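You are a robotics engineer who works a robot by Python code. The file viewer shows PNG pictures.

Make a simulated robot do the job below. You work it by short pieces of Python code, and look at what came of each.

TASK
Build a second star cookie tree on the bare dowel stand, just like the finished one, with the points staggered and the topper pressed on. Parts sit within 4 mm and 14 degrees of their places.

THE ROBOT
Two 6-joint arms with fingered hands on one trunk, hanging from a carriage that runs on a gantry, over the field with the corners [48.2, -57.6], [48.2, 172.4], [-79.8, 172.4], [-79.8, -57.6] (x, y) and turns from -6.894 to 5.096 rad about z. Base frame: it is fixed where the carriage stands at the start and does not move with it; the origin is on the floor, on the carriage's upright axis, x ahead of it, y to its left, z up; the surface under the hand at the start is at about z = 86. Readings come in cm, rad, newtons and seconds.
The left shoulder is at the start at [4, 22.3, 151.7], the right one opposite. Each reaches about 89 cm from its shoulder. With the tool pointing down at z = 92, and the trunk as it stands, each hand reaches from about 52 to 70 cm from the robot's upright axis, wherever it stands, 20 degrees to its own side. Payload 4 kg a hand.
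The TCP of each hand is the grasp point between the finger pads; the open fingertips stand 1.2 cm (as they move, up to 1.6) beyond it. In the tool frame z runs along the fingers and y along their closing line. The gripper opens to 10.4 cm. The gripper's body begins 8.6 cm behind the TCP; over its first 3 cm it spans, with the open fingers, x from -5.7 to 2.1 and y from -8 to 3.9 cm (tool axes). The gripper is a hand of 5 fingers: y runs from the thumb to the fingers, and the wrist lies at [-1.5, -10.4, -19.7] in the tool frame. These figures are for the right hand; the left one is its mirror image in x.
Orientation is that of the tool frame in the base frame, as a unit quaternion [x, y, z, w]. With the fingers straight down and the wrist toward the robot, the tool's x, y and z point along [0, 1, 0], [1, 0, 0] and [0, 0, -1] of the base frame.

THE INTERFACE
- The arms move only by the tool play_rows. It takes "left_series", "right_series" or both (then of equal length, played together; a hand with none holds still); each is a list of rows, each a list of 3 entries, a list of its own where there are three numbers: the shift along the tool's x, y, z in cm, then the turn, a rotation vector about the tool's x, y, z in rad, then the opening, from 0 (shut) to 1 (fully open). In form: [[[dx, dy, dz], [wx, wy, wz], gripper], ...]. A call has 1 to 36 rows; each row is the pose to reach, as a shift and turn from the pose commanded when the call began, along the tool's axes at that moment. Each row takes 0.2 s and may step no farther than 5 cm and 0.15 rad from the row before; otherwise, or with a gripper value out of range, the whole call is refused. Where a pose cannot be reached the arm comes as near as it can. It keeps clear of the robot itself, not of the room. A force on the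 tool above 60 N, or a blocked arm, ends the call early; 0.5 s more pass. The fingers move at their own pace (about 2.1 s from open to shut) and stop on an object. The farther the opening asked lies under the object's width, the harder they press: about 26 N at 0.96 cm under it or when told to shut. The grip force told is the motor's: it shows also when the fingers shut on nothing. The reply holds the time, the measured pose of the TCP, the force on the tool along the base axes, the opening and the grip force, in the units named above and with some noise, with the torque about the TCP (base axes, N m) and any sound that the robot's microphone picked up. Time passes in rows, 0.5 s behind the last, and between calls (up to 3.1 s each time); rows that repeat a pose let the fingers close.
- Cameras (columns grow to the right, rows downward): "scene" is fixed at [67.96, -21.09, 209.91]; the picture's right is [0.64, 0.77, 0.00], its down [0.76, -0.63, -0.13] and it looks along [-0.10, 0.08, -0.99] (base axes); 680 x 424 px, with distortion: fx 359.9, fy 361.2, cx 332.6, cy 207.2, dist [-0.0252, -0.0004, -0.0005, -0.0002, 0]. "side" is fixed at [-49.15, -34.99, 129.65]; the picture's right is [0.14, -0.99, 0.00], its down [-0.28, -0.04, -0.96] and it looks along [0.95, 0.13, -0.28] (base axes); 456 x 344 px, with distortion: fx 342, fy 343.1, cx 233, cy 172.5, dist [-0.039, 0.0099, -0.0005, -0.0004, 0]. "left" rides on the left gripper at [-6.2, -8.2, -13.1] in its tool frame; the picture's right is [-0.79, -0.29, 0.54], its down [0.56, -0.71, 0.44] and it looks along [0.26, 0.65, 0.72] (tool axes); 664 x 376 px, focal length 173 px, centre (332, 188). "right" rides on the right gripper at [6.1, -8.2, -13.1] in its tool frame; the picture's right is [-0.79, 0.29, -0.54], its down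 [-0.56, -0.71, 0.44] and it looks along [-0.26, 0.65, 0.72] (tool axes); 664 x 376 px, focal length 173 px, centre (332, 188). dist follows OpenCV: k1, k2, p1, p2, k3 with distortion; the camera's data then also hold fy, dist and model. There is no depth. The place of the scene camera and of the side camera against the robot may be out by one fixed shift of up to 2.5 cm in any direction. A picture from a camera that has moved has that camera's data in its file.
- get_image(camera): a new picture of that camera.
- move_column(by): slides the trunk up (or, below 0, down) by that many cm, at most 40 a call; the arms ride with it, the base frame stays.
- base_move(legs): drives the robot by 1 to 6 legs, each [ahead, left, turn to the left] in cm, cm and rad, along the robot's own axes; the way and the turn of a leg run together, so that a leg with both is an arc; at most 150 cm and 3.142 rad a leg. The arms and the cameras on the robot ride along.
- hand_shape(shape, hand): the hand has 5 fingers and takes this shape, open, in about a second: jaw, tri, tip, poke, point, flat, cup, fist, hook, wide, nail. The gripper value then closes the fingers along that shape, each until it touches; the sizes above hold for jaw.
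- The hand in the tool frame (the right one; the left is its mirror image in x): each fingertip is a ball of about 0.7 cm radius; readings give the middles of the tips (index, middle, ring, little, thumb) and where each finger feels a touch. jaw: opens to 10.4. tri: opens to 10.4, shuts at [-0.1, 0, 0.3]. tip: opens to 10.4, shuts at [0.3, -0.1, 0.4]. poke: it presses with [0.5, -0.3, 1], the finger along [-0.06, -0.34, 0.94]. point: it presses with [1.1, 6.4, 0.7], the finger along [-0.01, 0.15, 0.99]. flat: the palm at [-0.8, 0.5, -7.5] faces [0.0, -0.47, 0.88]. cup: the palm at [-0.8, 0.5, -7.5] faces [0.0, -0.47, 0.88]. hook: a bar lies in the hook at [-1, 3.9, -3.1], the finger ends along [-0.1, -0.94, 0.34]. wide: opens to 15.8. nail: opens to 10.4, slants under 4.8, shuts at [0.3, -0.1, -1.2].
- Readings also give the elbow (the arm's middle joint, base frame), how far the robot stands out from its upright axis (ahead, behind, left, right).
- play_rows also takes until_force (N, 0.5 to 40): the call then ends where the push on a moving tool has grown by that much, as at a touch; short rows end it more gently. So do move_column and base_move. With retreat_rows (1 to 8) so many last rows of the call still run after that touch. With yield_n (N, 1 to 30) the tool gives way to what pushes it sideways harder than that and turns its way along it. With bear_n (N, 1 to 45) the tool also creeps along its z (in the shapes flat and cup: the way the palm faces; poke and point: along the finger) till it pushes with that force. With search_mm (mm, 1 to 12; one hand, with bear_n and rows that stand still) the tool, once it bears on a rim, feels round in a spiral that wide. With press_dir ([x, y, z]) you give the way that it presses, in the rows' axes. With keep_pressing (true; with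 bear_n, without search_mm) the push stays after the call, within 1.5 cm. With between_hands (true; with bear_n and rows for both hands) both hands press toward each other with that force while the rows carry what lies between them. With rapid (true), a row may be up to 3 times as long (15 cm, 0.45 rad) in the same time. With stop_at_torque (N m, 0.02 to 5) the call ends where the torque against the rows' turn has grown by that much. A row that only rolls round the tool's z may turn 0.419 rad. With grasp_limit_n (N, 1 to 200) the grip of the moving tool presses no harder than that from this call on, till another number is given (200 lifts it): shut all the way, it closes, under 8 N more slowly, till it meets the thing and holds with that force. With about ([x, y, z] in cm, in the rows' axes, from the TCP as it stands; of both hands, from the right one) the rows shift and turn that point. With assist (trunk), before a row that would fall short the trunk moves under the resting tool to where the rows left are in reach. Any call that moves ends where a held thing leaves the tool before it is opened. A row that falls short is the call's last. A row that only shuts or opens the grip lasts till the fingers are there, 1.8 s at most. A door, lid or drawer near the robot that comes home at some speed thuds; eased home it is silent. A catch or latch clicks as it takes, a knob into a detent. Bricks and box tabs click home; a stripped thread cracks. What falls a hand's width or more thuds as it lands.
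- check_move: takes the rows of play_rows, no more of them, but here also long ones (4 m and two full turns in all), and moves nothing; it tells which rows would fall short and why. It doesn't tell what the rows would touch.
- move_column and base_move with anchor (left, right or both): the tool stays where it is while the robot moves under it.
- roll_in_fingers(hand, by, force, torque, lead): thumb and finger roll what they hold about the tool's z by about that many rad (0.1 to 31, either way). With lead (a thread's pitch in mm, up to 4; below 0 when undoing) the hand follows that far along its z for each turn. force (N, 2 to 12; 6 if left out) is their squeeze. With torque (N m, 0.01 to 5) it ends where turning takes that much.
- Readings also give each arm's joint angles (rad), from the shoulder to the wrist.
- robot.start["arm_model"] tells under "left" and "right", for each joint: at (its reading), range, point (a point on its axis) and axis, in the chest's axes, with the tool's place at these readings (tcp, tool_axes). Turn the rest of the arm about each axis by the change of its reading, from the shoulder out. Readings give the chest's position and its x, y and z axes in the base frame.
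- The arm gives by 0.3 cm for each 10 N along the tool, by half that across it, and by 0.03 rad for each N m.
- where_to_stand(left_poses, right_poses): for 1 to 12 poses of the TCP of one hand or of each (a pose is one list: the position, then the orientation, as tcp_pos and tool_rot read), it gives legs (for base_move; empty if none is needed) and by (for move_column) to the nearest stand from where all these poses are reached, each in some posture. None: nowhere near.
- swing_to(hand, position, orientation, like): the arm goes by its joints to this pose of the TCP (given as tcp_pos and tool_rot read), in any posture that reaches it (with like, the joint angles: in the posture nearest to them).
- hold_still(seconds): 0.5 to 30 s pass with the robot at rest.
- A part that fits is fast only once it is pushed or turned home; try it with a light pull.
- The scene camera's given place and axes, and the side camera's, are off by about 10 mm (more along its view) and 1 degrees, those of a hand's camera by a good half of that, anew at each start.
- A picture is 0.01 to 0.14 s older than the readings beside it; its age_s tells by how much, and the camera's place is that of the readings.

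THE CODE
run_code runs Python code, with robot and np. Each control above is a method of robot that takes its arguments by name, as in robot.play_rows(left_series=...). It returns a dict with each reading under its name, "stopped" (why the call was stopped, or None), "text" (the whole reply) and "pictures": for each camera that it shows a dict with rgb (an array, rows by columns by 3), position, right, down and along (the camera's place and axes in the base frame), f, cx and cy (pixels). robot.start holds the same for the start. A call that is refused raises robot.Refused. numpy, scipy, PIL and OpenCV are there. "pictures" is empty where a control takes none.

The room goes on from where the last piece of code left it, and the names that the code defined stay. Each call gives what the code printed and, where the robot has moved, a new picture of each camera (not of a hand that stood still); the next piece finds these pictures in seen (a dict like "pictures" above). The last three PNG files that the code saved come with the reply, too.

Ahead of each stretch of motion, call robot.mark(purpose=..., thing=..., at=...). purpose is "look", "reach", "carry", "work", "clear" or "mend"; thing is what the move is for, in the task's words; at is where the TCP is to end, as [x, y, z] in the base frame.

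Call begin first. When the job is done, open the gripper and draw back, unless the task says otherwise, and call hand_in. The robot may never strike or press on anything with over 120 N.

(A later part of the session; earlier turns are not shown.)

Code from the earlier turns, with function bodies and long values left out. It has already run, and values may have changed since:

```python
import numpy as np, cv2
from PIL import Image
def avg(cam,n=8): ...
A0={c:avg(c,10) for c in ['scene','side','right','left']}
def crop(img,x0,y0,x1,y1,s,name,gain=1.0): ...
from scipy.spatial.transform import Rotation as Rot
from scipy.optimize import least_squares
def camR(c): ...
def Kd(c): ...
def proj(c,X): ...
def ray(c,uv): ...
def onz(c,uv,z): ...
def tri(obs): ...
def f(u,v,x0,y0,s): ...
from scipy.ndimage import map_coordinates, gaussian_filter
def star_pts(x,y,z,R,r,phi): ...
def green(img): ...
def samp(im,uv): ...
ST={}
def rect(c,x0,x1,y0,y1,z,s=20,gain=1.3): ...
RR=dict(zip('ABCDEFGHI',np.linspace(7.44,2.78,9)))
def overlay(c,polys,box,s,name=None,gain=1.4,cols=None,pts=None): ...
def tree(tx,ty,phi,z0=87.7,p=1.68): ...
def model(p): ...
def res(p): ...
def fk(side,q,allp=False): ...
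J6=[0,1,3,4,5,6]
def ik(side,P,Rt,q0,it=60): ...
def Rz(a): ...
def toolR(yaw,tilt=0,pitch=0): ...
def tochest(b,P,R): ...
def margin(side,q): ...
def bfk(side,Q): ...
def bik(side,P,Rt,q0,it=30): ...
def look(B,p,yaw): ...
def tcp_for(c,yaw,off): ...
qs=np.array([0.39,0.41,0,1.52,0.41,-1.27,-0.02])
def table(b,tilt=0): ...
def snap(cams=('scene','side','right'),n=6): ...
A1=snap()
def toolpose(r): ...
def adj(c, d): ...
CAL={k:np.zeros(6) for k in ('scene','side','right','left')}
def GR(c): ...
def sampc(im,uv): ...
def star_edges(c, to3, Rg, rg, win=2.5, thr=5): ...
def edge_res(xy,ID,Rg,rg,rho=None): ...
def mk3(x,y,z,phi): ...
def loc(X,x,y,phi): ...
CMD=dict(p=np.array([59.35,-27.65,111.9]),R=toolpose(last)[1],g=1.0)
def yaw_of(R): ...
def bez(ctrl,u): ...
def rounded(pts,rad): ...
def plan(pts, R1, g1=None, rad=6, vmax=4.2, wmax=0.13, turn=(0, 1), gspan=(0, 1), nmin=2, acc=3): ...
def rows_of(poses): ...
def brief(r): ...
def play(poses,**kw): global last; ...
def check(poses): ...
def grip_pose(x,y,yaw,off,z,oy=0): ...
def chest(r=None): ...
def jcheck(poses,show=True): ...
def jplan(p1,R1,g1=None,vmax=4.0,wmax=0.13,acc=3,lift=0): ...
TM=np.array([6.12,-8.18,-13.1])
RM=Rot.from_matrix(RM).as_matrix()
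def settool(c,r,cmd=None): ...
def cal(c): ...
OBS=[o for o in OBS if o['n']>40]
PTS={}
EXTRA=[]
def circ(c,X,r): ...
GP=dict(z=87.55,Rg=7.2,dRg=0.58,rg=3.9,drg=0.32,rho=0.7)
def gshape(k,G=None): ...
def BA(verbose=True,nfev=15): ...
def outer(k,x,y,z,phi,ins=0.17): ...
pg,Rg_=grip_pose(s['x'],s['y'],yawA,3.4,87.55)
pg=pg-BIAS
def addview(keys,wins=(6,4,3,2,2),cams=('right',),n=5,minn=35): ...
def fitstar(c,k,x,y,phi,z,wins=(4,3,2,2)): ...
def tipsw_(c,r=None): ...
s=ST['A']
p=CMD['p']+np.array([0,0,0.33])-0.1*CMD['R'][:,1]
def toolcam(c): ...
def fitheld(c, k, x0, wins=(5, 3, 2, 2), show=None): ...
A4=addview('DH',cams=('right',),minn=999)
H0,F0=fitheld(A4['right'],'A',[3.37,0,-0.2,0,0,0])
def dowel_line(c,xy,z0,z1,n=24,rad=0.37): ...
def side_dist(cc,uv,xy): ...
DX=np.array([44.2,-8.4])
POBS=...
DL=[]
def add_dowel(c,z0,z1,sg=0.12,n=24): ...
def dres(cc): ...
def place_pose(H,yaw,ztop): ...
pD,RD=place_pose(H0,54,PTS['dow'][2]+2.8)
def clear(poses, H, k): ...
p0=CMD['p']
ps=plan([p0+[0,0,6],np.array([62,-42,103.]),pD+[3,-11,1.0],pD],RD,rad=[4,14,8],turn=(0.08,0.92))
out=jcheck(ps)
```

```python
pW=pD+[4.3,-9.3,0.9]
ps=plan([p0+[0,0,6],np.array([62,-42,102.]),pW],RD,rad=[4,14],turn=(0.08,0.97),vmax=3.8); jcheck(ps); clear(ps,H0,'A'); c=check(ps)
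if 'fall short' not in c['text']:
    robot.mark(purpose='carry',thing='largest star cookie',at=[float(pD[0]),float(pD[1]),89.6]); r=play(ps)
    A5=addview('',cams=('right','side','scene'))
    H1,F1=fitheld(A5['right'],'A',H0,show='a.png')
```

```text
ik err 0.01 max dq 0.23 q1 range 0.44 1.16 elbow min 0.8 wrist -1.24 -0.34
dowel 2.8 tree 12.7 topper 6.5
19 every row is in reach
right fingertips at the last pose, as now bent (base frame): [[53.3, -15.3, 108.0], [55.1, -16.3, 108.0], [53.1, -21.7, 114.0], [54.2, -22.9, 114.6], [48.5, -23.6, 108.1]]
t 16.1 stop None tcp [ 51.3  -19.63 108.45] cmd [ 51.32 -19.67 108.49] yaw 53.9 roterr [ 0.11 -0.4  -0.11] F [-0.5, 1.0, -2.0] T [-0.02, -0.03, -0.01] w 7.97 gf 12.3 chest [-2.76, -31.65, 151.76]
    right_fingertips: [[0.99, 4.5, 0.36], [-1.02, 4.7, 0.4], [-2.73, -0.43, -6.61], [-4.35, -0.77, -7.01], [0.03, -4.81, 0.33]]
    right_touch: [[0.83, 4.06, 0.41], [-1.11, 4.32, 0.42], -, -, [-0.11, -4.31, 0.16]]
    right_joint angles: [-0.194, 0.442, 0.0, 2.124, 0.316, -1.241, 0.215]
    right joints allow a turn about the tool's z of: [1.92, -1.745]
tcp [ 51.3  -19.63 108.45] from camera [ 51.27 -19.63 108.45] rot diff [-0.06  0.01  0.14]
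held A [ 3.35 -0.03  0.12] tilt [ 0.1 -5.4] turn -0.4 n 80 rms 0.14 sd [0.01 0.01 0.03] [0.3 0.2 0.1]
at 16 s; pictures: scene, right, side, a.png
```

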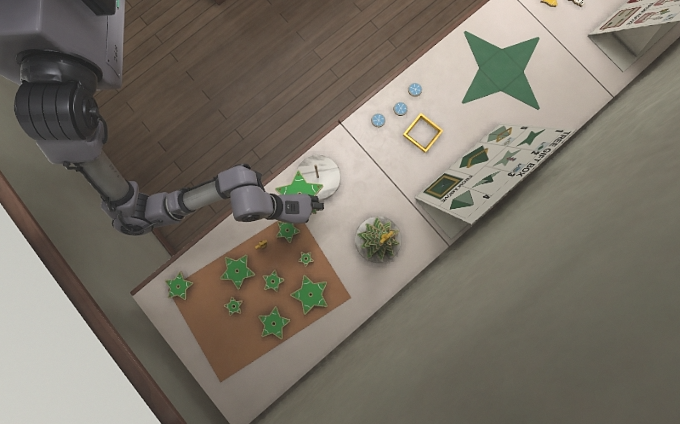

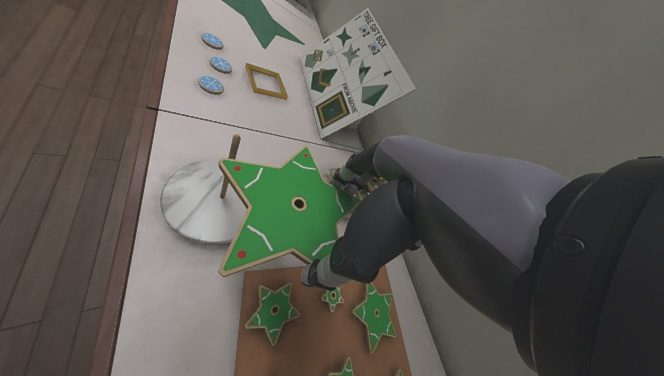

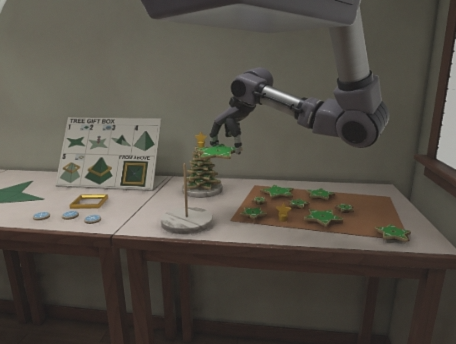

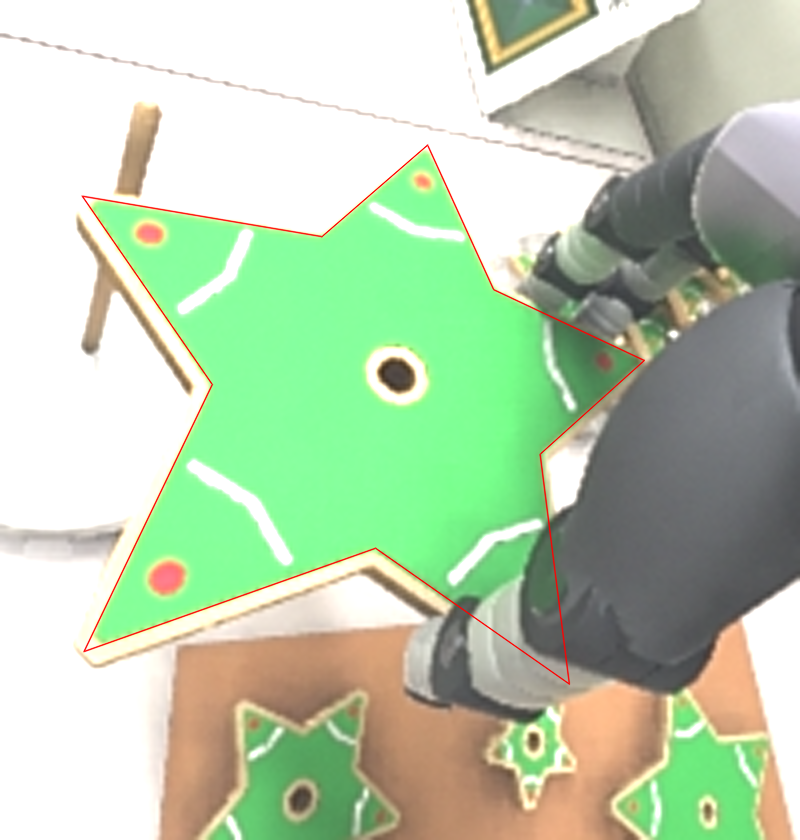

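```python
c5=A5['right']
for k in 'FIBG':
    o=fitstar(c5,k,ST[k]['x'],ST[k]['y'],ST[k]['phi'],GP['z'],wins=(3,2,2))
    if o:
        print(k,o['p'][:2].round(2),round(ST[k]['x'],2),round(ST[k]['y'],2),o['n'],round(o['rms'],2))
        if o['n']>40: OBS.append(o)
add_dowel(c5,101,104.2,n=12); add_dowel(c5,88.8,93,n=12)
print(proj(cal(c5),PTS['dow']),proj(cal(c5),PTS['dbase']))
crop(c5['f32'],210,125,255,205,12,'a.png',1.6)
o=BA()
H1,F1=fitheld(c5,'A',H1)
# the held cookie in the side and scene pictures
hw=c5['tp']+c5['tR']@H1[:3]; Fw=c5['tR']@F1; Rg,rg=gshape('A'); V=star_pts(0,0,0,Rg,rg,0)
a=overlay(cal(A5['side']),[hw+V@Fw.T],(175,125,250,185),9,gain=1.8,pts=[(PTS['dow'],(255,0,0)),(hw-1.7*Fw[:,2],(0,0,255))])
b=overlay(cal(A5['scene']),[hw+V@Fw.T],(270,150,330,210),9,gain=1.2,pts=[(PTS['dow'],(255,0,0))])
Image.fromarray(np.hstack([a,b])).save('b.png')
```

```text
F [ 51.58 -28.26] 51.45 -28.37 74 0.16
I [ 63.13 -29.59] 62.97 -29.7 51 0.18
B [ 73.32 -36.09] 73.16 -36.23 89 0.14
right dowel az 79.0 mid [0.08 0.07 0.05 0.07 0.07 0.05 0.07 0.07 0.07 0.06 0.07 0.07] z [101.  104.2]
right dowel az 79.0 mid [0.05 0.04 0.04 0.07 0.06 0.05 0.06 0.08 0.07 0.05 0.06 0.05] z [88.8 93. ]
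[[235.99814896 136.03031359]] [[221.44704027 196.72173001]]
scene [ 0.32 -0.02 -1.87] [-0.09  0.25 -0.99] +- [0.5  0.7  0.39]
side [ 0.4  -0.57 -1.69] [ 0.14 -0.17 -0.14] +- [0.38 0.2  0.26]
right [ 0.26  0.07 -0.27] [ 0.4  -0.23  0.02] +- [0.11 0.11 0.09]
mount shift in tool axes [-0.17 -0.15 -0.3 ]
 view [ 0.01 -0.   -0.04] [ 0.02  0.   -0.05]
 view [0.04 0.04 0.01] [-0.06  0.    0.02]
 view [-0.01 -0.04  0.03] [-0.01 -0.02  0.05]
 view [0.   0.04 0.02] [0.01 0.   0.  ]
 view [-0.04 -0.04 -0.02] [ 0.04  0.01 -0.02]
{'z': 87.993, 'Rg': 7.44, 'dRg': 0.597, 'rg': 3.873, 'drg': 0.327, 'rho': 0.712} sd z 0.08 bias [-0.08 -0.1   0.02] rms 0.24 cost 88.4
A 67.77 -66.74 -8.2 [0.12 0.13] ; B 73.18 -36.18 14.9 [0.13 0.14] ; C 50.93 -50.17 -34.1 [0.09 0.09] ; D 72.46 -51.74 -11.2 [0.12 0.14] ; E 41.96 -68.83 -9.2 [0.1  0.09] ; F 51.47 -28.31 -27.7 [0.1 0.1] ; G 61.56 -43.1 -14.0 [0.1  0.11] ; H 59.34 -58.45 8.8 [0.1  0.11] ; I 62.99 -29.65 31.8 [0.12 0.12] ; 
dow [ 44.23  -8.36 104.99] [0.14 0.12 0.13]
dbase [44.23 -8.36 88.26] [0.14 0.12 0.19]
held A [ 3.38 -0.05  0.13] tilt [ 0.1 -5.5] turn -0.3 n 80 rms 0.14 sd [0.01 0.01 0.03] [0.3 0.2 0.1]
at 16 s; pictures: a.png, b.png
```

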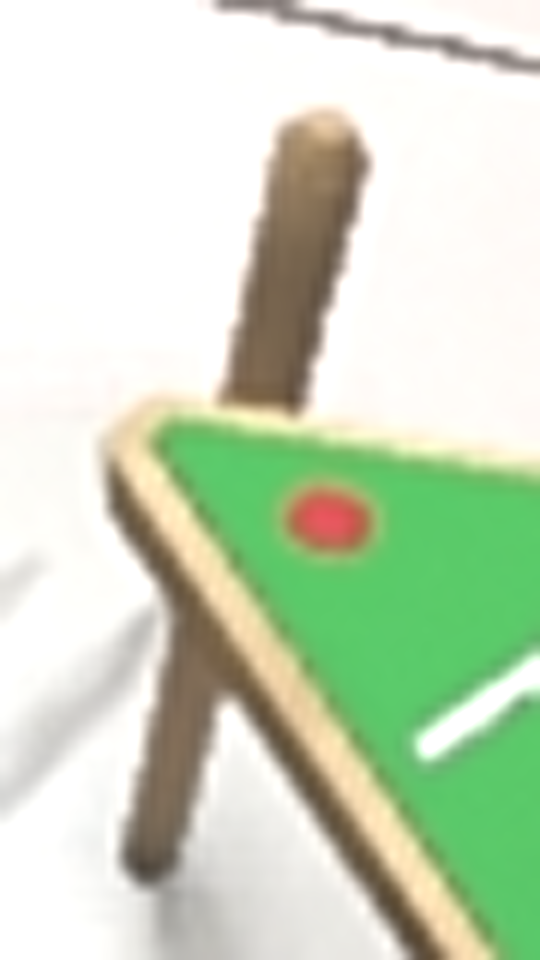

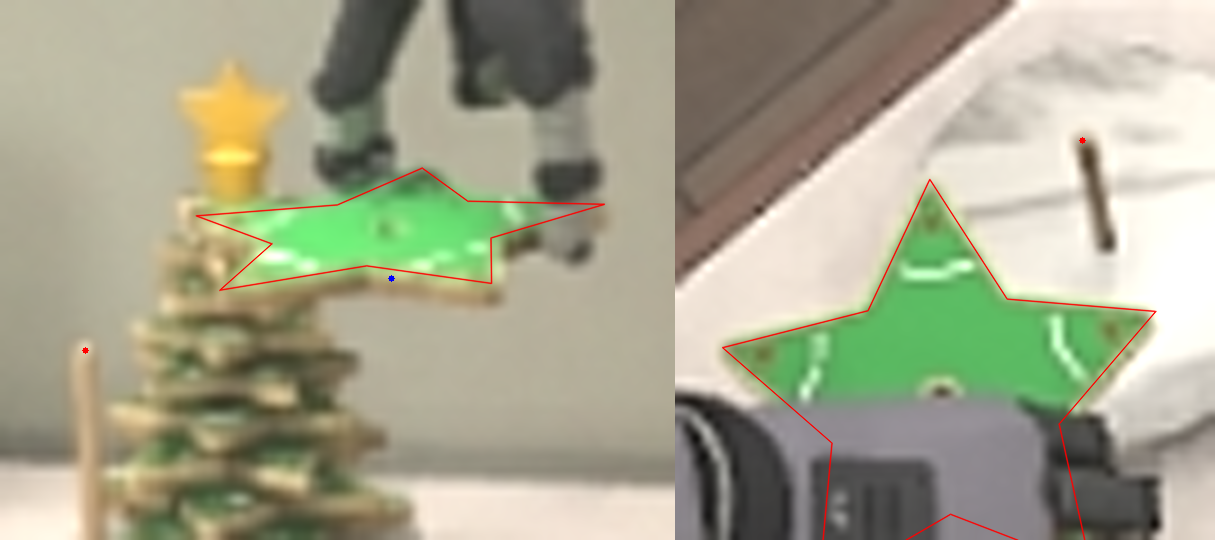

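```python
def level_pose(H,F,az,ztop,xy=None):
    R=Rz(np.radians(az))@F.T; xy=PTS['dow'][:2] if xy is None else xy
    return np.array([xy[0],xy[1],ztop])-R@H[:3],R
pD,RD=level_pose(H1,F1,143,PTS['dow'][2]+2.5); print(pD)
ps=plan([pD+[0,0,0.8],pD],RD,rad=1.5,vmax=2.5,turn=(0,0.7),acc=2); jcheck(ps); clear(ps,H1,'A'); c=check(ps)
def heldview(k,H,show=True):
    A=addview('',cams=('right','side','scene'),n=4); c=A['right']
    Hn,Fn=fitheld(c,k,H)
    hw=c['tp']+c['tR']@Hn[:3]; Fw=c['tR']@Fn; hb=hw-1.7*Fw[:,2]
    print('hole top - dowel',(hw-PTS['dow']).round(2),'hub bottom - dowel',(hb-PTS['dow']).round(2),'lean',np.degrees(Fw[:2,2]).round(1),'point az',np.degrees(np.arctan2(Fw[1,0],Fw[0,0])).round(1))
    if show:
        Rg,rg=gshape(k); V=star_pts(0,0,0,Rg,rg,0)
        a=overlay(cal(A['side']),[hw+V@Fw.T],(150,125,225,240),7,gain=1.7,pts=[(PTS['dow'],(255,0,0)),(hb,(0,0,255))])
        b=overlay(cal(A['scene']),[hw+V@Fw.T],(280,120,355,235),7,gain=1.1,pts=[(PTS['dow'],(255,0,0))])
        Image.fromarray(np.hstack([a,b])).save('b.png')
    return A,Hn,Fn
if 'fall short' not in c['text']:
    r=play(ps,grasp_limit_n=18); A6,H2,F2=heldview('A',H1)
```

```text
[ 46.94914374 -10.37137006 107.29795925]
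ik err 0.01 max dq 0.08 q1 range 0.05 0.42 elbow min 1.99 wrist -1.36 -1.26
dowel 0.8 tree 12.8 topper 14.5
7 every row is in reach
right fingertips at the last pose, as now bent (base frame): [[48.9, -6.2, 106.9], [50.7, -7.1, 106.8], [49.4, -12.7, 113.5], [50.5, -13.9, 113.8], [44.1, -14.2, 106.9]]
t 17.8 stop None tcp [ 46.88 -10.44 107.32] cmd [ 46.95 -10.37 107.3 ] yaw 52.9 roterr [-0.17 -0.18  0.2 ] F [-0.3, -0.6, -1.8] T [-0.02, 0.0, -0.03] w 7.87 gf 17.6 chest [-2.76, -31.65, 151.76]
    right_fingertips: [[0.99, 4.5, 0.36], [-1.02, 4.7, 0.4], [-2.73, -0.43, -6.61], [-4.35, -0.77, -7.01], [-0.1, -4.7, 0.37]]
    right_touch: [[0.93, 4.18, 0.36], [-1.14, 4.39, 0.45], -, -, [-0.11, -4.16, 0.09]]
    right_joint angles: [-0.003, 0.052, 0.0, 1.995, 0.12, -1.34, 0.054]
    right joints allow a turn about the tool's z of: [0.698, -1.745]
tcp [ 46.88 -10.44 107.32] from camera [ 46.88 -10.37 107.18] rot diff [-0.03  0.14  0.12]
held A [ 3.37 -0.04  0.15] tilt [ 0.2 -6.2] turn -0.3 n 77 rms 0.15 sd [0.01 0.01 0.03] [0.3 0.2 0.1]
hole top - dowel [-0.06 -0.04  2.41] hub bottom - dowel [-0.04 -0.06  0.71] lean [-0.8  0.7] point az 143.1
at 18 s; pictures: scene, right, side, b.png
```

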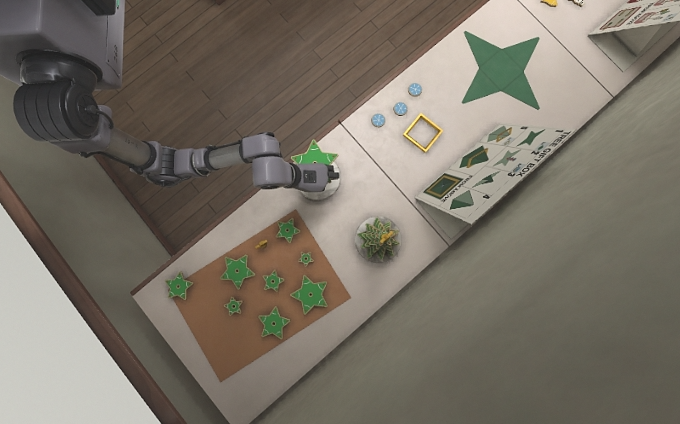

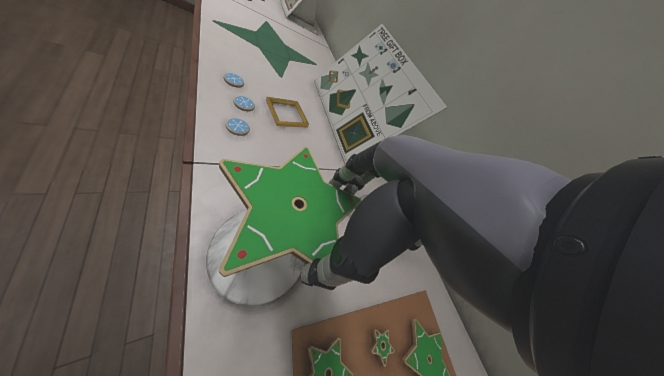

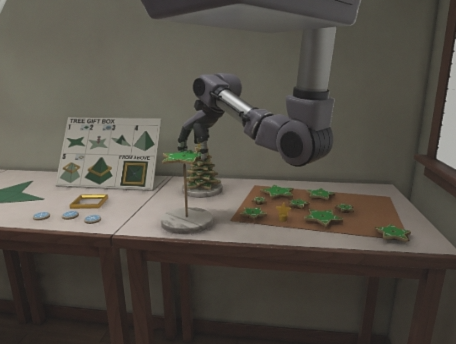

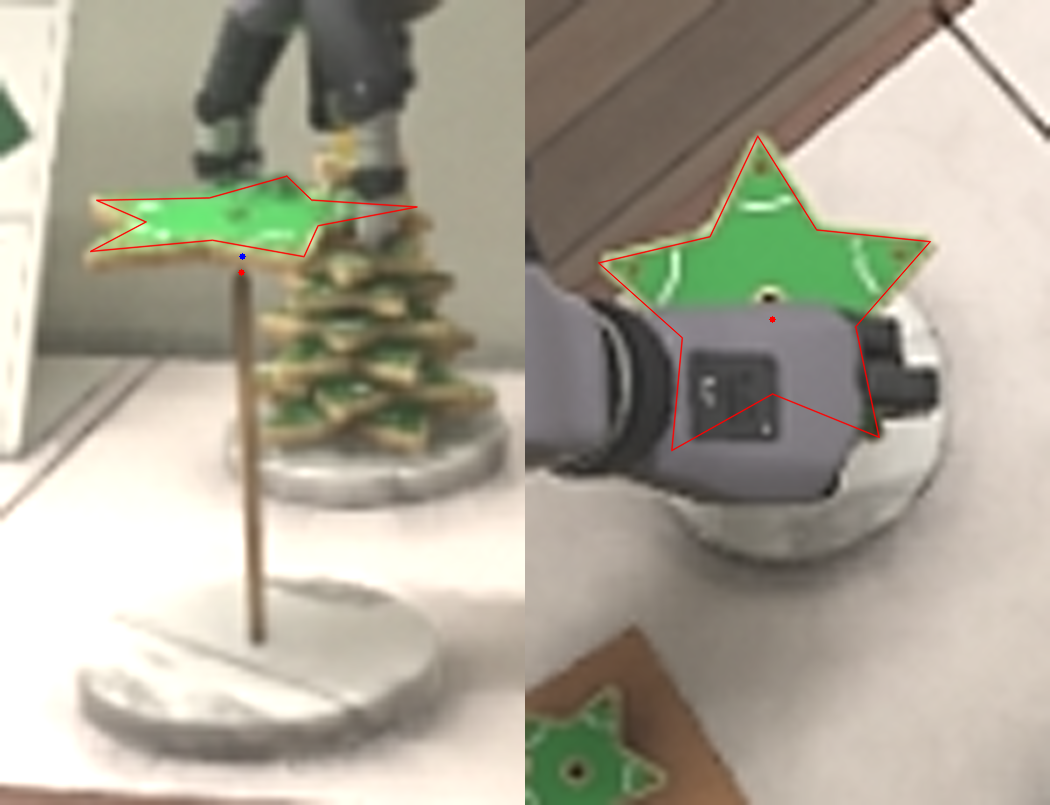

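```python
p=CMD['p']+[0.04,0.05,0]
ps=[(p-[0,0,d],CMD['R'],0.0) for d in np.arange(0.4,4.41,0.4)]
r=play(ps,until_force=3); A7,H3,F3=heldview('A',H2)
crop(A7['right']['f32'],230,120,430,300,5,'a.png',1.8)
```

```text
t 20.5 stop None tcp [ 47.02 -10.39 102.73] cmd [ 46.99 -10.32 102.9 ] yaw 52.9 roterr [-0.17 -0.18  0.2 ] F [0.3, -0.1, -0.7] T [0.0, -0.05, -0.03] w 7.8 gf 18.1 chest [-2.76, -31.65, 151.76]
    right_fingertips: [[0.99, 4.5, 0.36], [-1.02, 4.7, 0.4], [-2.73, -0.43, -6.61], [-4.35, -0.77, -7.01], [0.11, -4.74, 0.25]]
    right_touch: [[0.93, 4.11, 0.36], [-1.08, 4.45, 0.41], -, -, [0.04, -4.19, 0.13]]
    right_joint angles: [-0.031, 0.049, 0.0, 1.876, 0.122, -1.194, 0.035]
    right joints allow a turn about the tool's z of: [0.873, -1.92]
tcp [ 47.02 -10.39 102.73] from camera [ 46.98 -10.43 102.7 ] rot diff [0.02 0.08 0.09]
held A [3.41 0.01 0.14] tilt [-0.  -5.5] turn 0.4 n 76 rms 0.18 sd [0.01 0.01 0.03] [0.3 0.2 0.1]
hole top - dowel [ 0.06  0.02 -2.1 ] hub bottom - dowel [ 0.07  0.02 -3.8 ] lean [-0.3  0.1] point az 142.4
at 21 s; pictures: scene, right, side, b.png, a.png
```

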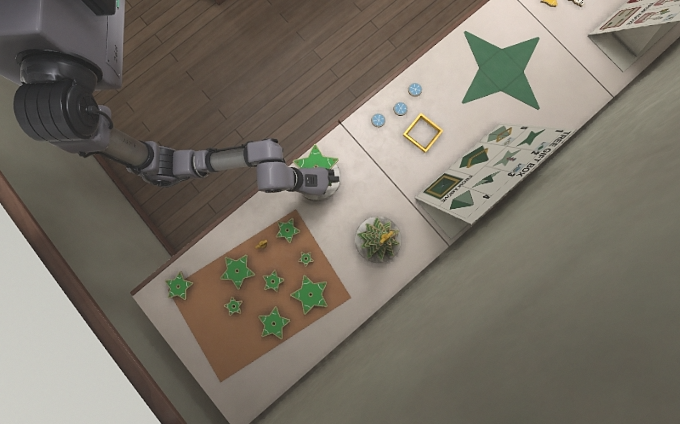

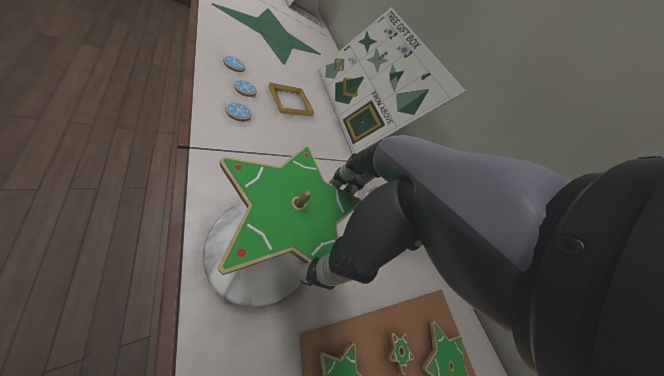

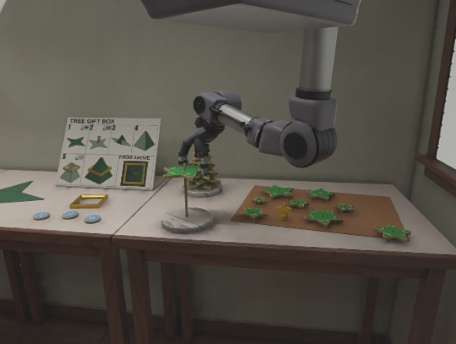

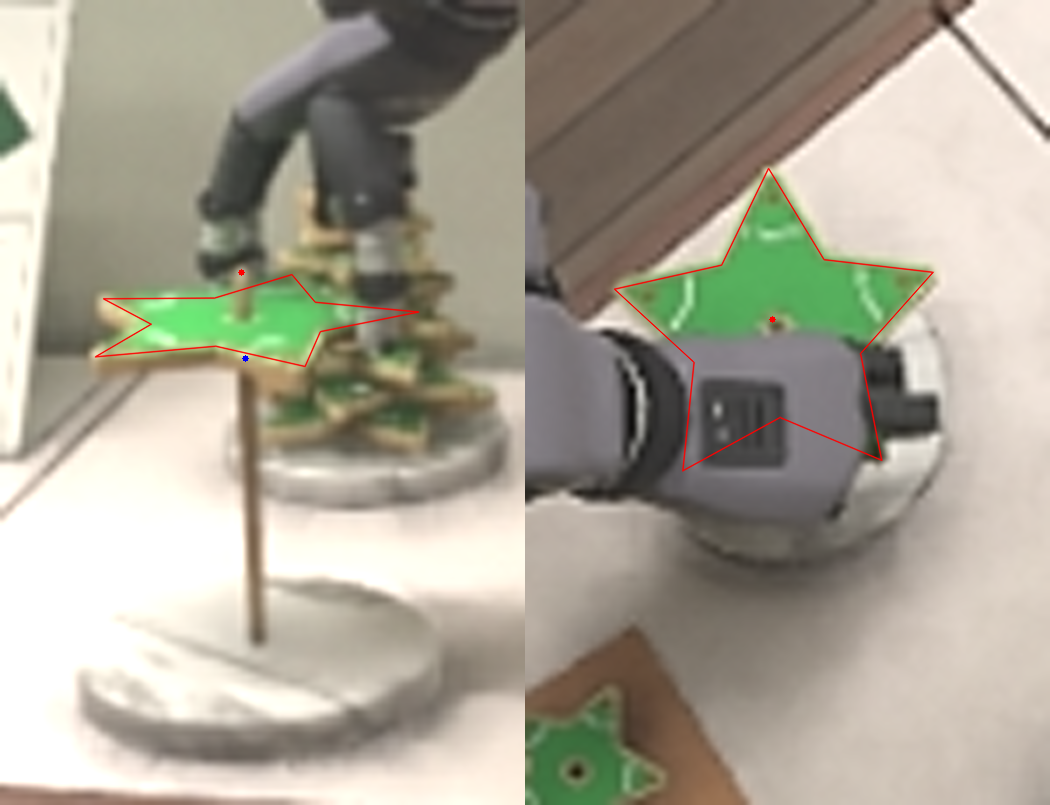

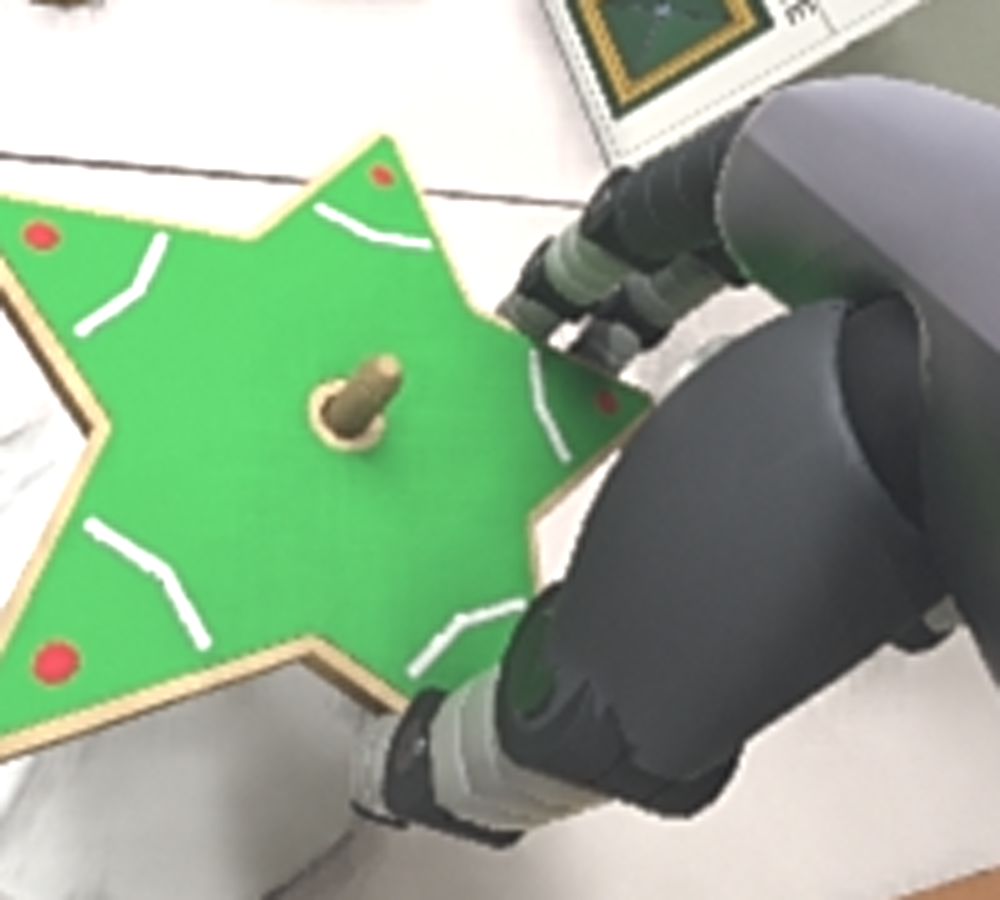

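```python
def resync(r,keep_xy=True):
    p,R=toolpose(r); CMD['p']=np.array([CMD['p'][0],CMD['p'][1],p[2]]) if keep_xy else p
p=CMD['p']+[-0.03,0,0]; D=(A7['right']['tp']+A7['right']['tR']@H3[:3])[2]-(88.26+1.7)+0.5
ds=list(np.linspace(0,D-1.2,13)[1:])+list(np.linspace(D-1.2,D,7)[1:])
ps=[(p-[0,0,d],CMD['R'],0.0) for d in ds]; jcheck(ps)
r=play(ps,until_force=3.5)
if r['stopped']: resync(r)
A8,H4,F4=heldview('A',H3)
```

```text
ik err 0.0 max dq 0.04 q1 range 0.03 0.05 elbow min 1.42 wrist -1.17 -0.77
t 27.1 stop None tcp [ 47.04 -10.32  89.57] cmd [ 46.96 -10.32  89.47] yaw 52.9 roterr [-0.06 -0.22  0.19] F [-0.8, -0.6, 2.2] T [0.0, 0.01, 0.0] w 7.79 gf 18.2 chest [-2.76, -31.65, 151.77]
    right_fingertips: [[0.99, 4.5, 0.36], [-1.02, 4.7, 0.4], [-2.73, -0.43, -6.61], [-4.35, -0.77, -7.01], [0.04, -4.76, 0.32]]
    right_touch: [[0.95, 4.09, 0.42], [-1.05, 4.42, 0.44], -, -, [-0.02, -4.32, 0.05]]
    right_joint angles: [-0.007, 0.033, 0.0, 1.428, 0.148, -0.773, -0.035]
    right joints allow a turn about the tool's z of: [2.443, -1.745]
tcp [ 47.04 -10.32  89.57] from camera [ 47.01 -10.4   89.57] rot diff [-0.04  0.1   0.16]
held A [ 3.34 -0.03  0.05] tilt [ 0.2 -4.7] turn -0.1 n 72 rms 0.18 sd [0.01 0.01 0.03] [0.4 0.3 0.1]
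hole top - dowel [ 1.200e-01 -1.000e-02 -1.517e+01] hub bottom - dowel [  0.11   0.   -16.87] lean [ 0.4 -0.3] point az 142.9
at 27 s; pictures: scene, right, side, b.png
```

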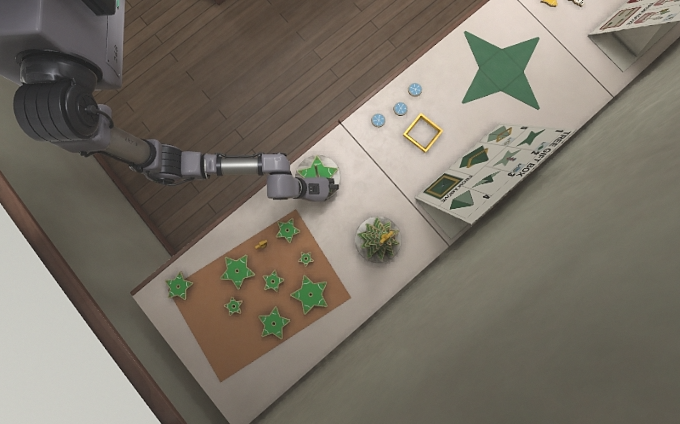

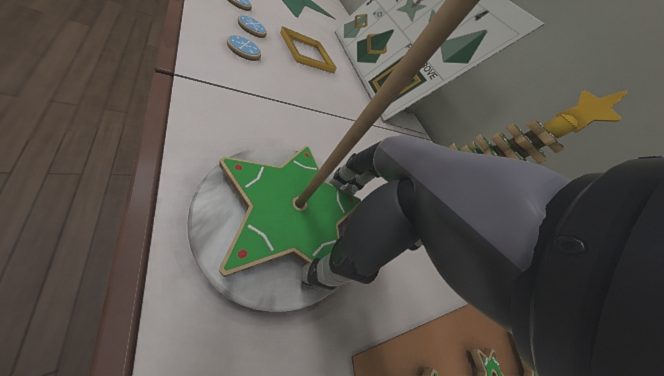

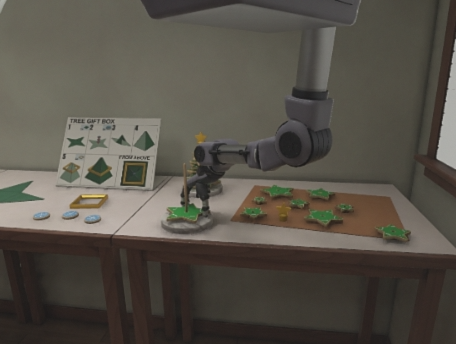

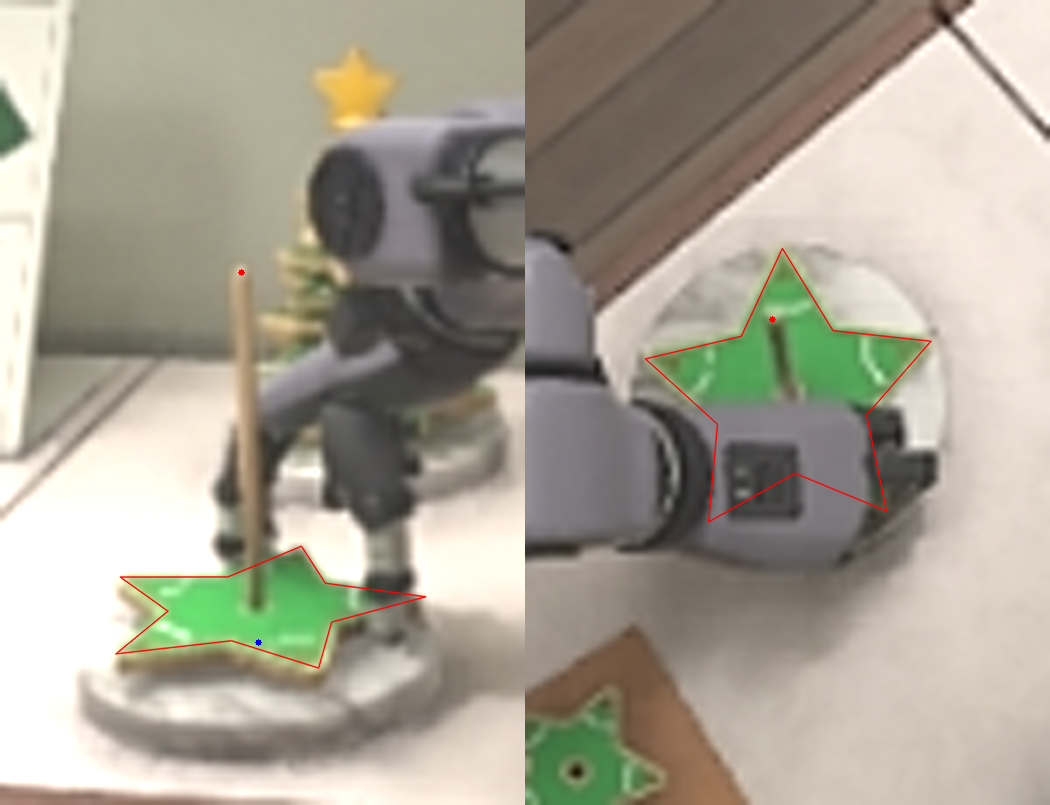

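```python
def hand_spheres(g):
    y=0.7+5.2*g; s=[]
    for x in (1,-1): s+=[(x,y,0.4,0.8),(x,y+0.3,-1.5,1.0),(x,y+0.6,-3.2,1.1),(x,(y+4)/2+0.5,-5.5,1.1),(x,3.5,-7.8,1.3)]
    s+=[(0,-y,0.3,0.85),(0.1,-y-0.1,-1.7,1.15),(0.3,-(y+4)/2-0.3,-4.2,1.4),(0.4,-3.8,-6.8,1.7),(0.3,-3.2,-9,1.8)]
    s+=[(-2.6,-0.8,-5.4,0.9),(-4.3,-1,-6,0.9),(-2.8,1,-4.6,1.1),(-4.6,1,-5,1.1),(-3,3,-5,1.1),(-4.8,3,-5.3,1.1)]
    for x in (0.6,-1.8,-4.2): s+=[(x,2.2,-9,1.5),(x,-0.5,-10.3,1.5),(x,-3,-12,1.5),(x,-5.8,-11.5,1.5),(x,-4,-14.5,1.6)]
    s+=[(-1.5,-7.5,-15.5,3.6),(-1.5,-10.4,-19.7,5),(6.1,-8.4,-13.6,2.2),(3,-9,-15.5,1.3)]
    return np.array(s)
PLACED=['A']; TOPPER=np.array([50.2,-37.7])
def cyl(X,r,xy,R,z0,z1):
    dh=np.hypot(X[:,0]-xy[0],X[:,1]-xy[1])-R; dz=np.maximum(z0-X[:,2],X[:,2]-z1)
    return (np.where((dh>0)&(dz>0),np.hypot(dh,dz),np.maximum(dh,dz))-r).min()
from matplotlib.path import Path as MPath
def stard(X,r,k,x,y,z,phi):
    Rg,rg=gshape(k); V=star_pts(x,y,z,Rg+0.2,rg+0.22,phi)[:,:2]; a=V; d=np.roll(V,-1,0)-V
    t=np.clip(((X[:,None,:2]-a)*d).sum(2)/(d*d).sum(1),0,1); dh=np.linalg.norm(X[:,None,:2]-a-t[...,None]*d,axis=2).min(1)
    dh=np.where(MPath(V).contains_points(X[:,:2]),-dh,dh); dz=np.maximum(z-1.0-X[:,2],X[:,2]-z)
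    return (np.where((dh>0)&(dz>0),np.hypot(dh,dz),np.maximum(dh,dz))-r).min()
PHI0=np.radians(-1)
def hclear(poses,skip=()):
    al=[(CMD['p'],CMD['R'],poses[0][2])]+list(poses); D={}
    for j,(a,b) in enumerate(zip(al,al[1:])):
        for u in (0.33,0.67,1):
            sp=hand_spheres(a[2]+(b[2]-a[2])*u); X=a[0]+(b[0]-a[0])*u+sp[:,:3]@(a[1]+(b[1]-a[1])*u).T; r=sp[:,3]
            d={'dowel':cyl(X,r,PTS['dow'],0.38,88,105),'model':min(cyl(X,r,(73.9,-6.9),8-0.58*i,86,90+1.7*i) for i in range(12)),'topper':cyl(X,r,TOPPER,2.6,86,92.3)}
            for k in 'ABCDEFGHI':
                i='ABCDEFGHI'.index(k)
                if k in skip: continue
                if k in PLACED: d[k+'*']=stard(X,r,k,*PTS['dow'][:2],89.85+1.7*i,PHI0+i*np.pi/5)
                else: d[k]=stard(X,r,k,ST[k]['x'],ST[k]['y'],88,ST[k]['phi'])
            for n,v in d.items():
                if n not in D or v<D[n][0]: D[n]=(round(float(v),1),j)
    print('gaps',{n:v for n,v in D.items() if v[0]<4})
s=ST['B']; yawB=np.degrees(s['phi'])-90+72
pg,Rg_=grip_pose(s['x'],s['y'],yawB,3.3,87.78); pg=pg-[0.12,0,0]
p0=CMD['p'].copy(); R0_=CMD['R'].copy()
g_open=0.94
op=[(p0,R0_,g_open)]; CMD['g']=g_open
ps=op+plan([p0+[0.3,-0.2,4.5],p0+[8,-9,7],pg+[0,0,7],pg],Rg_,g1=0.94,rad=[2.5,8,5],turn=(0.2,0.85),vmax=3.8)
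jcheck(ps); hclear(ps); c=check(ps)
```

```text
Traceback (most recent call last):
  File "code29", line 14, in <module>
    from matplotlib.path import Path as MPath
ModuleNotFoundError: No module named 'matplotlib'
at 27 s; pictures: none, as the robot has not moved
```

```python
def stard(X,r,k,x,y,z,phi):
    Rg,rg=gshape(k); V=star_pts(x,y,z,Rg+0.2,rg+0.22,phi)[:,:2].astype(np.float32)
    dh=np.array([-cv2.pointPolygonTest(V,(float(a),float(b)),True) for a,b in X[:,:2]]); dz=np.maximum(z-1.0-X[:,2],X[:,2]-z)
    return (np.where((dh>0)&(dz>0),np.hypot(dh,dz),np.maximum(dh,dz))-r).min()
PHI0=np.radians(-1)
def hclear(poses,skip=()):
    al=[(CMD['p'],CMD['R'],poses[0][2])]+list(poses); D={}
    for j,(a,b) in enumerate(zip(al,al[1:])):
        for u in (0.33,0.67,1):
            sp=hand_spheres(a[2]+(b[2]-a[2])*u); X=a[0]+(b[0]-a[0])*u+sp[:,:3]@(a[1]+(b[1]-a[1])*u).T; r=sp[:,3]
            d={'dowel':cyl(X,r,PTS['dow'],0.38,88,105),'model':min(cyl(X,r,(73.9,-6.9),8-0.45*i,86,90+1.75*i) for i in range(12)),'topper':cyl(X,r,TOPPER,2.6,86,92.3)}
            for k in 'ABCDEFGHI':
                i='ABCDEFGHI'.index(k)
                if k in skip: continue
                if k in PLACED: d[k+'*']=stard(X,r,k,*PTS['dow'][:2],89.85+1.7*i,PHI0+i*np.pi/5)
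                else: d[k]=stard(X,r,k,ST[k]['x'],ST[k]['y'],88,ST[k]['phi'])
            for n,v in d.items():
                if n not in D or v<D[n][0]: D[n]=(round(float(v),1),j)
    print('gaps',{n:v for n,v in D.items() if v[0]<4})
s=ST['B']; yawB=np.degrees(s['phi'])-90+72
pg,Rg_=grip_pose(s['x'],s['y'],yawB,3.3,87.78); pg=pg-[0.12,0,0]
p0=CMD['p'].copy(); R0_=CMD['R'].copy()
g_open=0.96
op=[(p0,R0_,g_open)]; CMD['g']=g_open
ps=op+plan([p0+[0.2,-0.15,4.5],p0+[8,-9,7],pg+[0,0,7],pg],Rg_,g1=0.96,rad=[2.5,8,5],turn=(0.2,0.85),vmax=3.8)
jcheck(ps); hclear(ps); c=check(ps)
```

```text
ik err 0.01 max dq 0.19 q1 range 0.03 0.6 elbow min 0.76 wrist -0.93 -0.53
gaps {'dowel': (1.9, 1), 'A*': (0.6, 0), 'B': (0.8, 16), 'G': (2.6, 16)}
17 every row is in reach
right fingertips at the last pose, as now bent (base frame): [[77.5, -38.7, 87.4], [77.7, -40.7, 87.4], [72.4, -42.1, 94.3], [72.1, -43.7, 94.8], [68.3, -39.2, 87.5]]
at 27 s; pictures: scene, side
```

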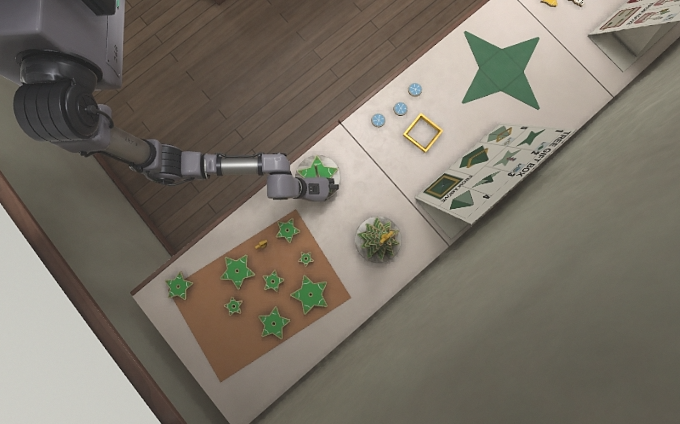

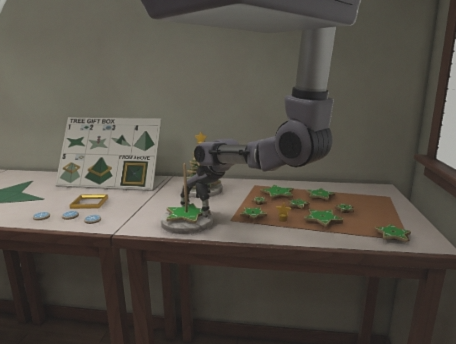

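```python
NAME=dict(zip('ABCDEFGHI',['largest star cookie','second star cookie','third star cookie','fourth star cookie','fifth star cookie','sixth star cookie','seventh star cookie','eighth star cookie','smallest star cookie']))
fl=lambda p:[round(float(v),1) for v in p]
robot.mark(purpose='clear',thing=NAME['A'],at=fl(p0)); r=play(op)
ps=plan([p0+[0.2,-0.15,4.5],p0+[8,-9,7],pg+[0,0,7],pg],Rg_,g1=0.96,rad=[2.5,8,4.5],turn=(0.2,0.8),vmax=3.8,acc=4)
robot.mark(purpose='reach',thing=NAME['B'],at=fl(pg)); r=play(ps)
A9=addview('BGI',wins=(4,3,2,2),minn=40); c=A9['right']; Hn,Fn=fitheld(c,'B',[3.3,0,-0.2,0,0,0])
```

```text
t 28.8 stop None tcp [ 47.01 -10.25  89.45] cmd [ 46.96 -10.32  89.47] yaw 52.9 roterr [-0.17 -0.18  0.2 ] F [0.0, -0.8, -0.5] T [0.01, 0.01, 0.0] w 9.79 gf 0.0 chest [-2.76, -31.65, 151.76]
    right_mean force: [-0.43, -0.2, 1.27]
    right_fingertips: [[1.08, 5.47, 0.39], [-1.01, 5.76, 0.34], [-2.57, -0.68, -5.43], [-4.28, -0.87, -6.16], [-0.03, -5.87, 0.22]]
    right_joint angles: [-0.007, 0.033, 0.0, 1.426, 0.148, -0.773, -0.035]
    right joints allow a turn about the tool's z of: [2.443, -1.745]
t 32.5 stop None tcp [ 72.87 -39.55  87.69] cmd [ 72.88 -39.47  87.78] yaw -3.0 roterr [ 0.16 -0.17  0.11] F [0.1, 0.0, -0.6] T [0.01, 0.06, 0.01] w 9.74 gf 0.1 chest [-2.77, -31.64, 151.77]
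    right_fingertips: [[1.08, 5.47, 0.39], [-1.06, 5.76, 0.37], [-2.57, -0.68, -5.43], [-4.28, -0.87, -6.16], [-0.03, -5.87, 0.22]]
    right_joint angles: [0.133, 0.522, 0.0, 0.77, -0.024, -0.532, 1.018]
    right joints allow a turn about the tool's z of: [0.698, -0.349]
tcp [ 72.87 -39.55  87.69] from camera [ 72.81 -39.31  87.71] rot diff [-0.13  0.06  0.09]
B [ 73.09 -36.17] 14.9 -0.04 85 0.16
G [ 61.55 -43.06] -14.0 0.0 21 0.19
I [ 62.97 -29.73] 31.9 -0.0 68 0.14
held B [ 3.23  0.19 -0.1 ] tilt [-0.3 -0.1] turn 0.0 n 85 rms 0.15 sd [0.01 0.02 0.03] [0.3 0.2 0.1]
at 33 s; pictures: scene, right, side
```

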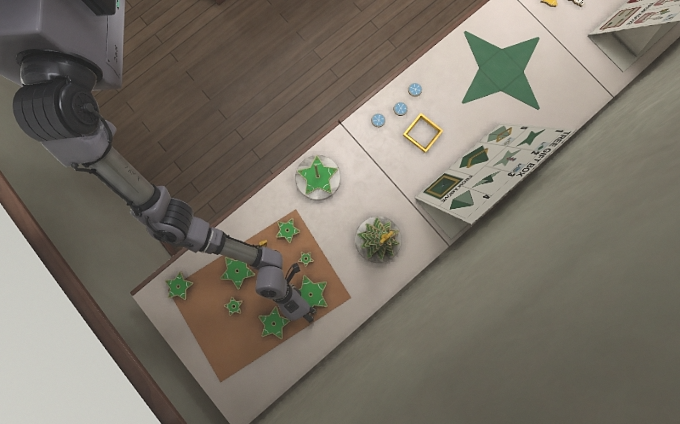

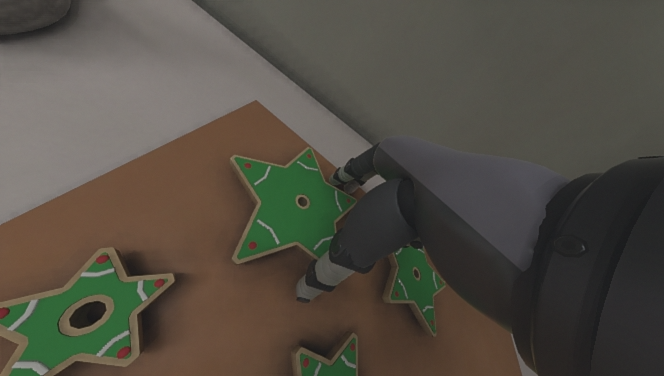

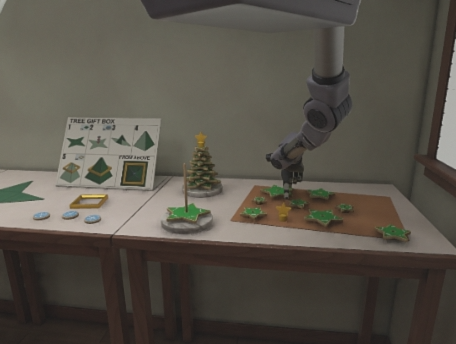

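```python
r=play([(CMD['p'],CMD['R'],0.0)],grasp_limit_n=18)
A10=addview('',cams=('right',),n=3); HB,FB=fitheld(A10['right'],'B',Hn)
for az in (107,179):
    for z in (107.6,91.5):
        p,R=level_pose(HB,FB,az,z); q,e=ik('right',*tochest(chest(),p,R),qs); print(az,z,q[J6].round(2),round(e,2))
```

```text
t 34.2 stop None tcp [ 72.87 -39.57  87.64] cmd [ 72.88 -39.47  87.78] yaw -3.1 roterr [ 0.24 -0.25  0.03] F [-0.2, -0.2, 0.9] T [0.0, -0.01, -0.01] w 8.98 gf 18.0 chest [-2.76, -31.65, 151.77]
    right_mean force: [0.08, -0.13, 0.29]
    right_fingertips: [[1.03, 4.91, 0.58], [-0.98, 4.11, 0.34], [-2.55, -0.63, -5.68], [-4.17, -1.05, -6.26], [-0.04, -5.02, 0.44]]
    right_touch: [-, [-1.02, 3.74, 0.39], -, -, [-0.08, -4.35, -0.17]]
    right_joint angles: [0.134, 0.522, 0.0, 0.766, -0.028, -0.531, 1.019]
    right joints allow a turn about the tool's z of: [0.698, -0.349]
tcp [ 72.87 -39.57  87.64] from camera [ 72.82 -39.33  87.67] rot diff [-0.02  0.02  0.03]
held B [ 3.36  0.01 -0.19] tilt [-0.2  0.1] turn 7.7 n 80 rms 0.15 sd [0.01 0.02 0.03] [0.3 0.2 0.1]
107 107.6 [-0.01 -0.22  1.93 -0.48 -1.32  0.39] 0.0
107 91.5 [-0.05 -0.13  1.42 -0.54 -0.84  0.69] 0.0
179 107.6 [ 0.16  0.2   1.85  0.62 -1.5  -0.63] 0.0
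179 91.5 [ 0.17  0.14  1.35  0.64 -1.1  -0.94] 0.0
at 34 s; pictures: scene, right, side
```

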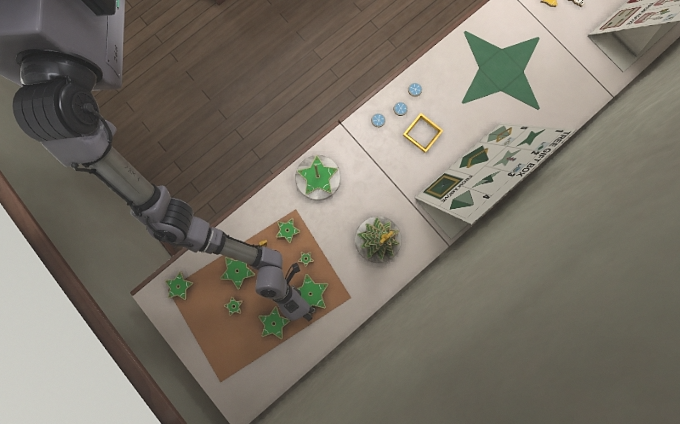

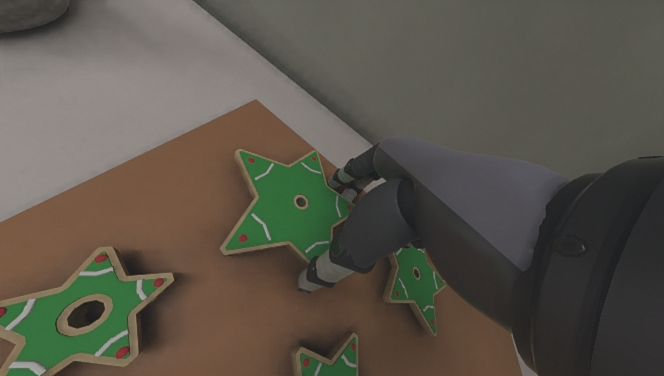

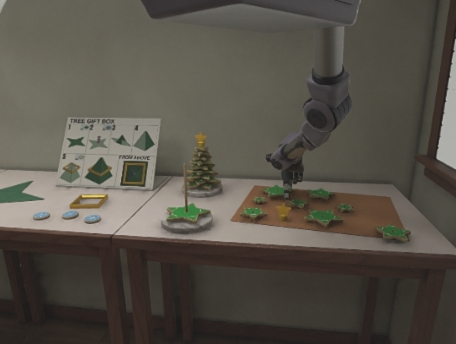

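```python
def square_up(H,off,ztop):
    # tool pose, from the commanded one, that sees the cookie at (off,0,ztop) with no turn
    hw=CMD['p']+CMD['R']@H[:3]; R=CMD['R']@Rz(H[5]); return hw-R@np.array([off,0,ztop]),R
p,R=square_up(HB,3.3,0.02); print(p-CMD['p'])
robot.mark(purpose='mend',thing=NAME['B'],at=fl(p))
r=play([(CMD['p']+[0,0,0.05],CMD['R'],0.95),(CMD['p']+[0,0,0.15],CMD['R'],0.95),(p,R,0.95),(p,R,0.95),(p,R,0.0)],grasp_limit_n=14)
A10=addview('',cams=('right',),n=3); HB,FB=fitheld(A10['right'],'B',[3.3,0,0,0,0,0])
```

```text
[-0.42006567  0.11271817  0.20912912]
t 38.0 stop None tcp [ 72.56 -39.42  88.05] cmd [ 72.46 -39.36  87.99] yaw -11.0 roterr [ 0.07 -0.09 -0.19] F [-0.2, -0.3, 0.2] T [0.01, 0.01, 0.01] w 7.76 gf 10.4 chest [-2.76, -31.65, 151.76]
    right_mean force: [0.19, -0.11, -0.2]
    right_fingertips: [[0.92, 4.09, 0.38], [-1.03, 4.38, 0.23], [-2.63, -0.69, -5.62], [-4.24, -1.02, -6.25], [-0.02, -5.03, 0.29]]
    right_touch: [[0.89, 3.54, 0.42], -, -, -, [-0.06, -4.26, 0.2]]
    right_joint angles: [0.147, 0.504, 0.0, 0.771, -0.122, -0.621, 1.197]
    right joints allow a turn about the tool's z of: [0.698, -0.524]
tcp [ 72.56 -39.42  88.05] from camera [ 72.62 -39.36  88.02] rot diff [-0.05  0.04 -0.04]
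held B [ 3.28 -0.16  0.1 ] tilt [-0.2 -0.2] turn 2.8 n 82 rms 0.15 sd [0.01 0.02 0.03] [0.3 0.2 0.1]
at 38 s; pictures: scene, right, side
```

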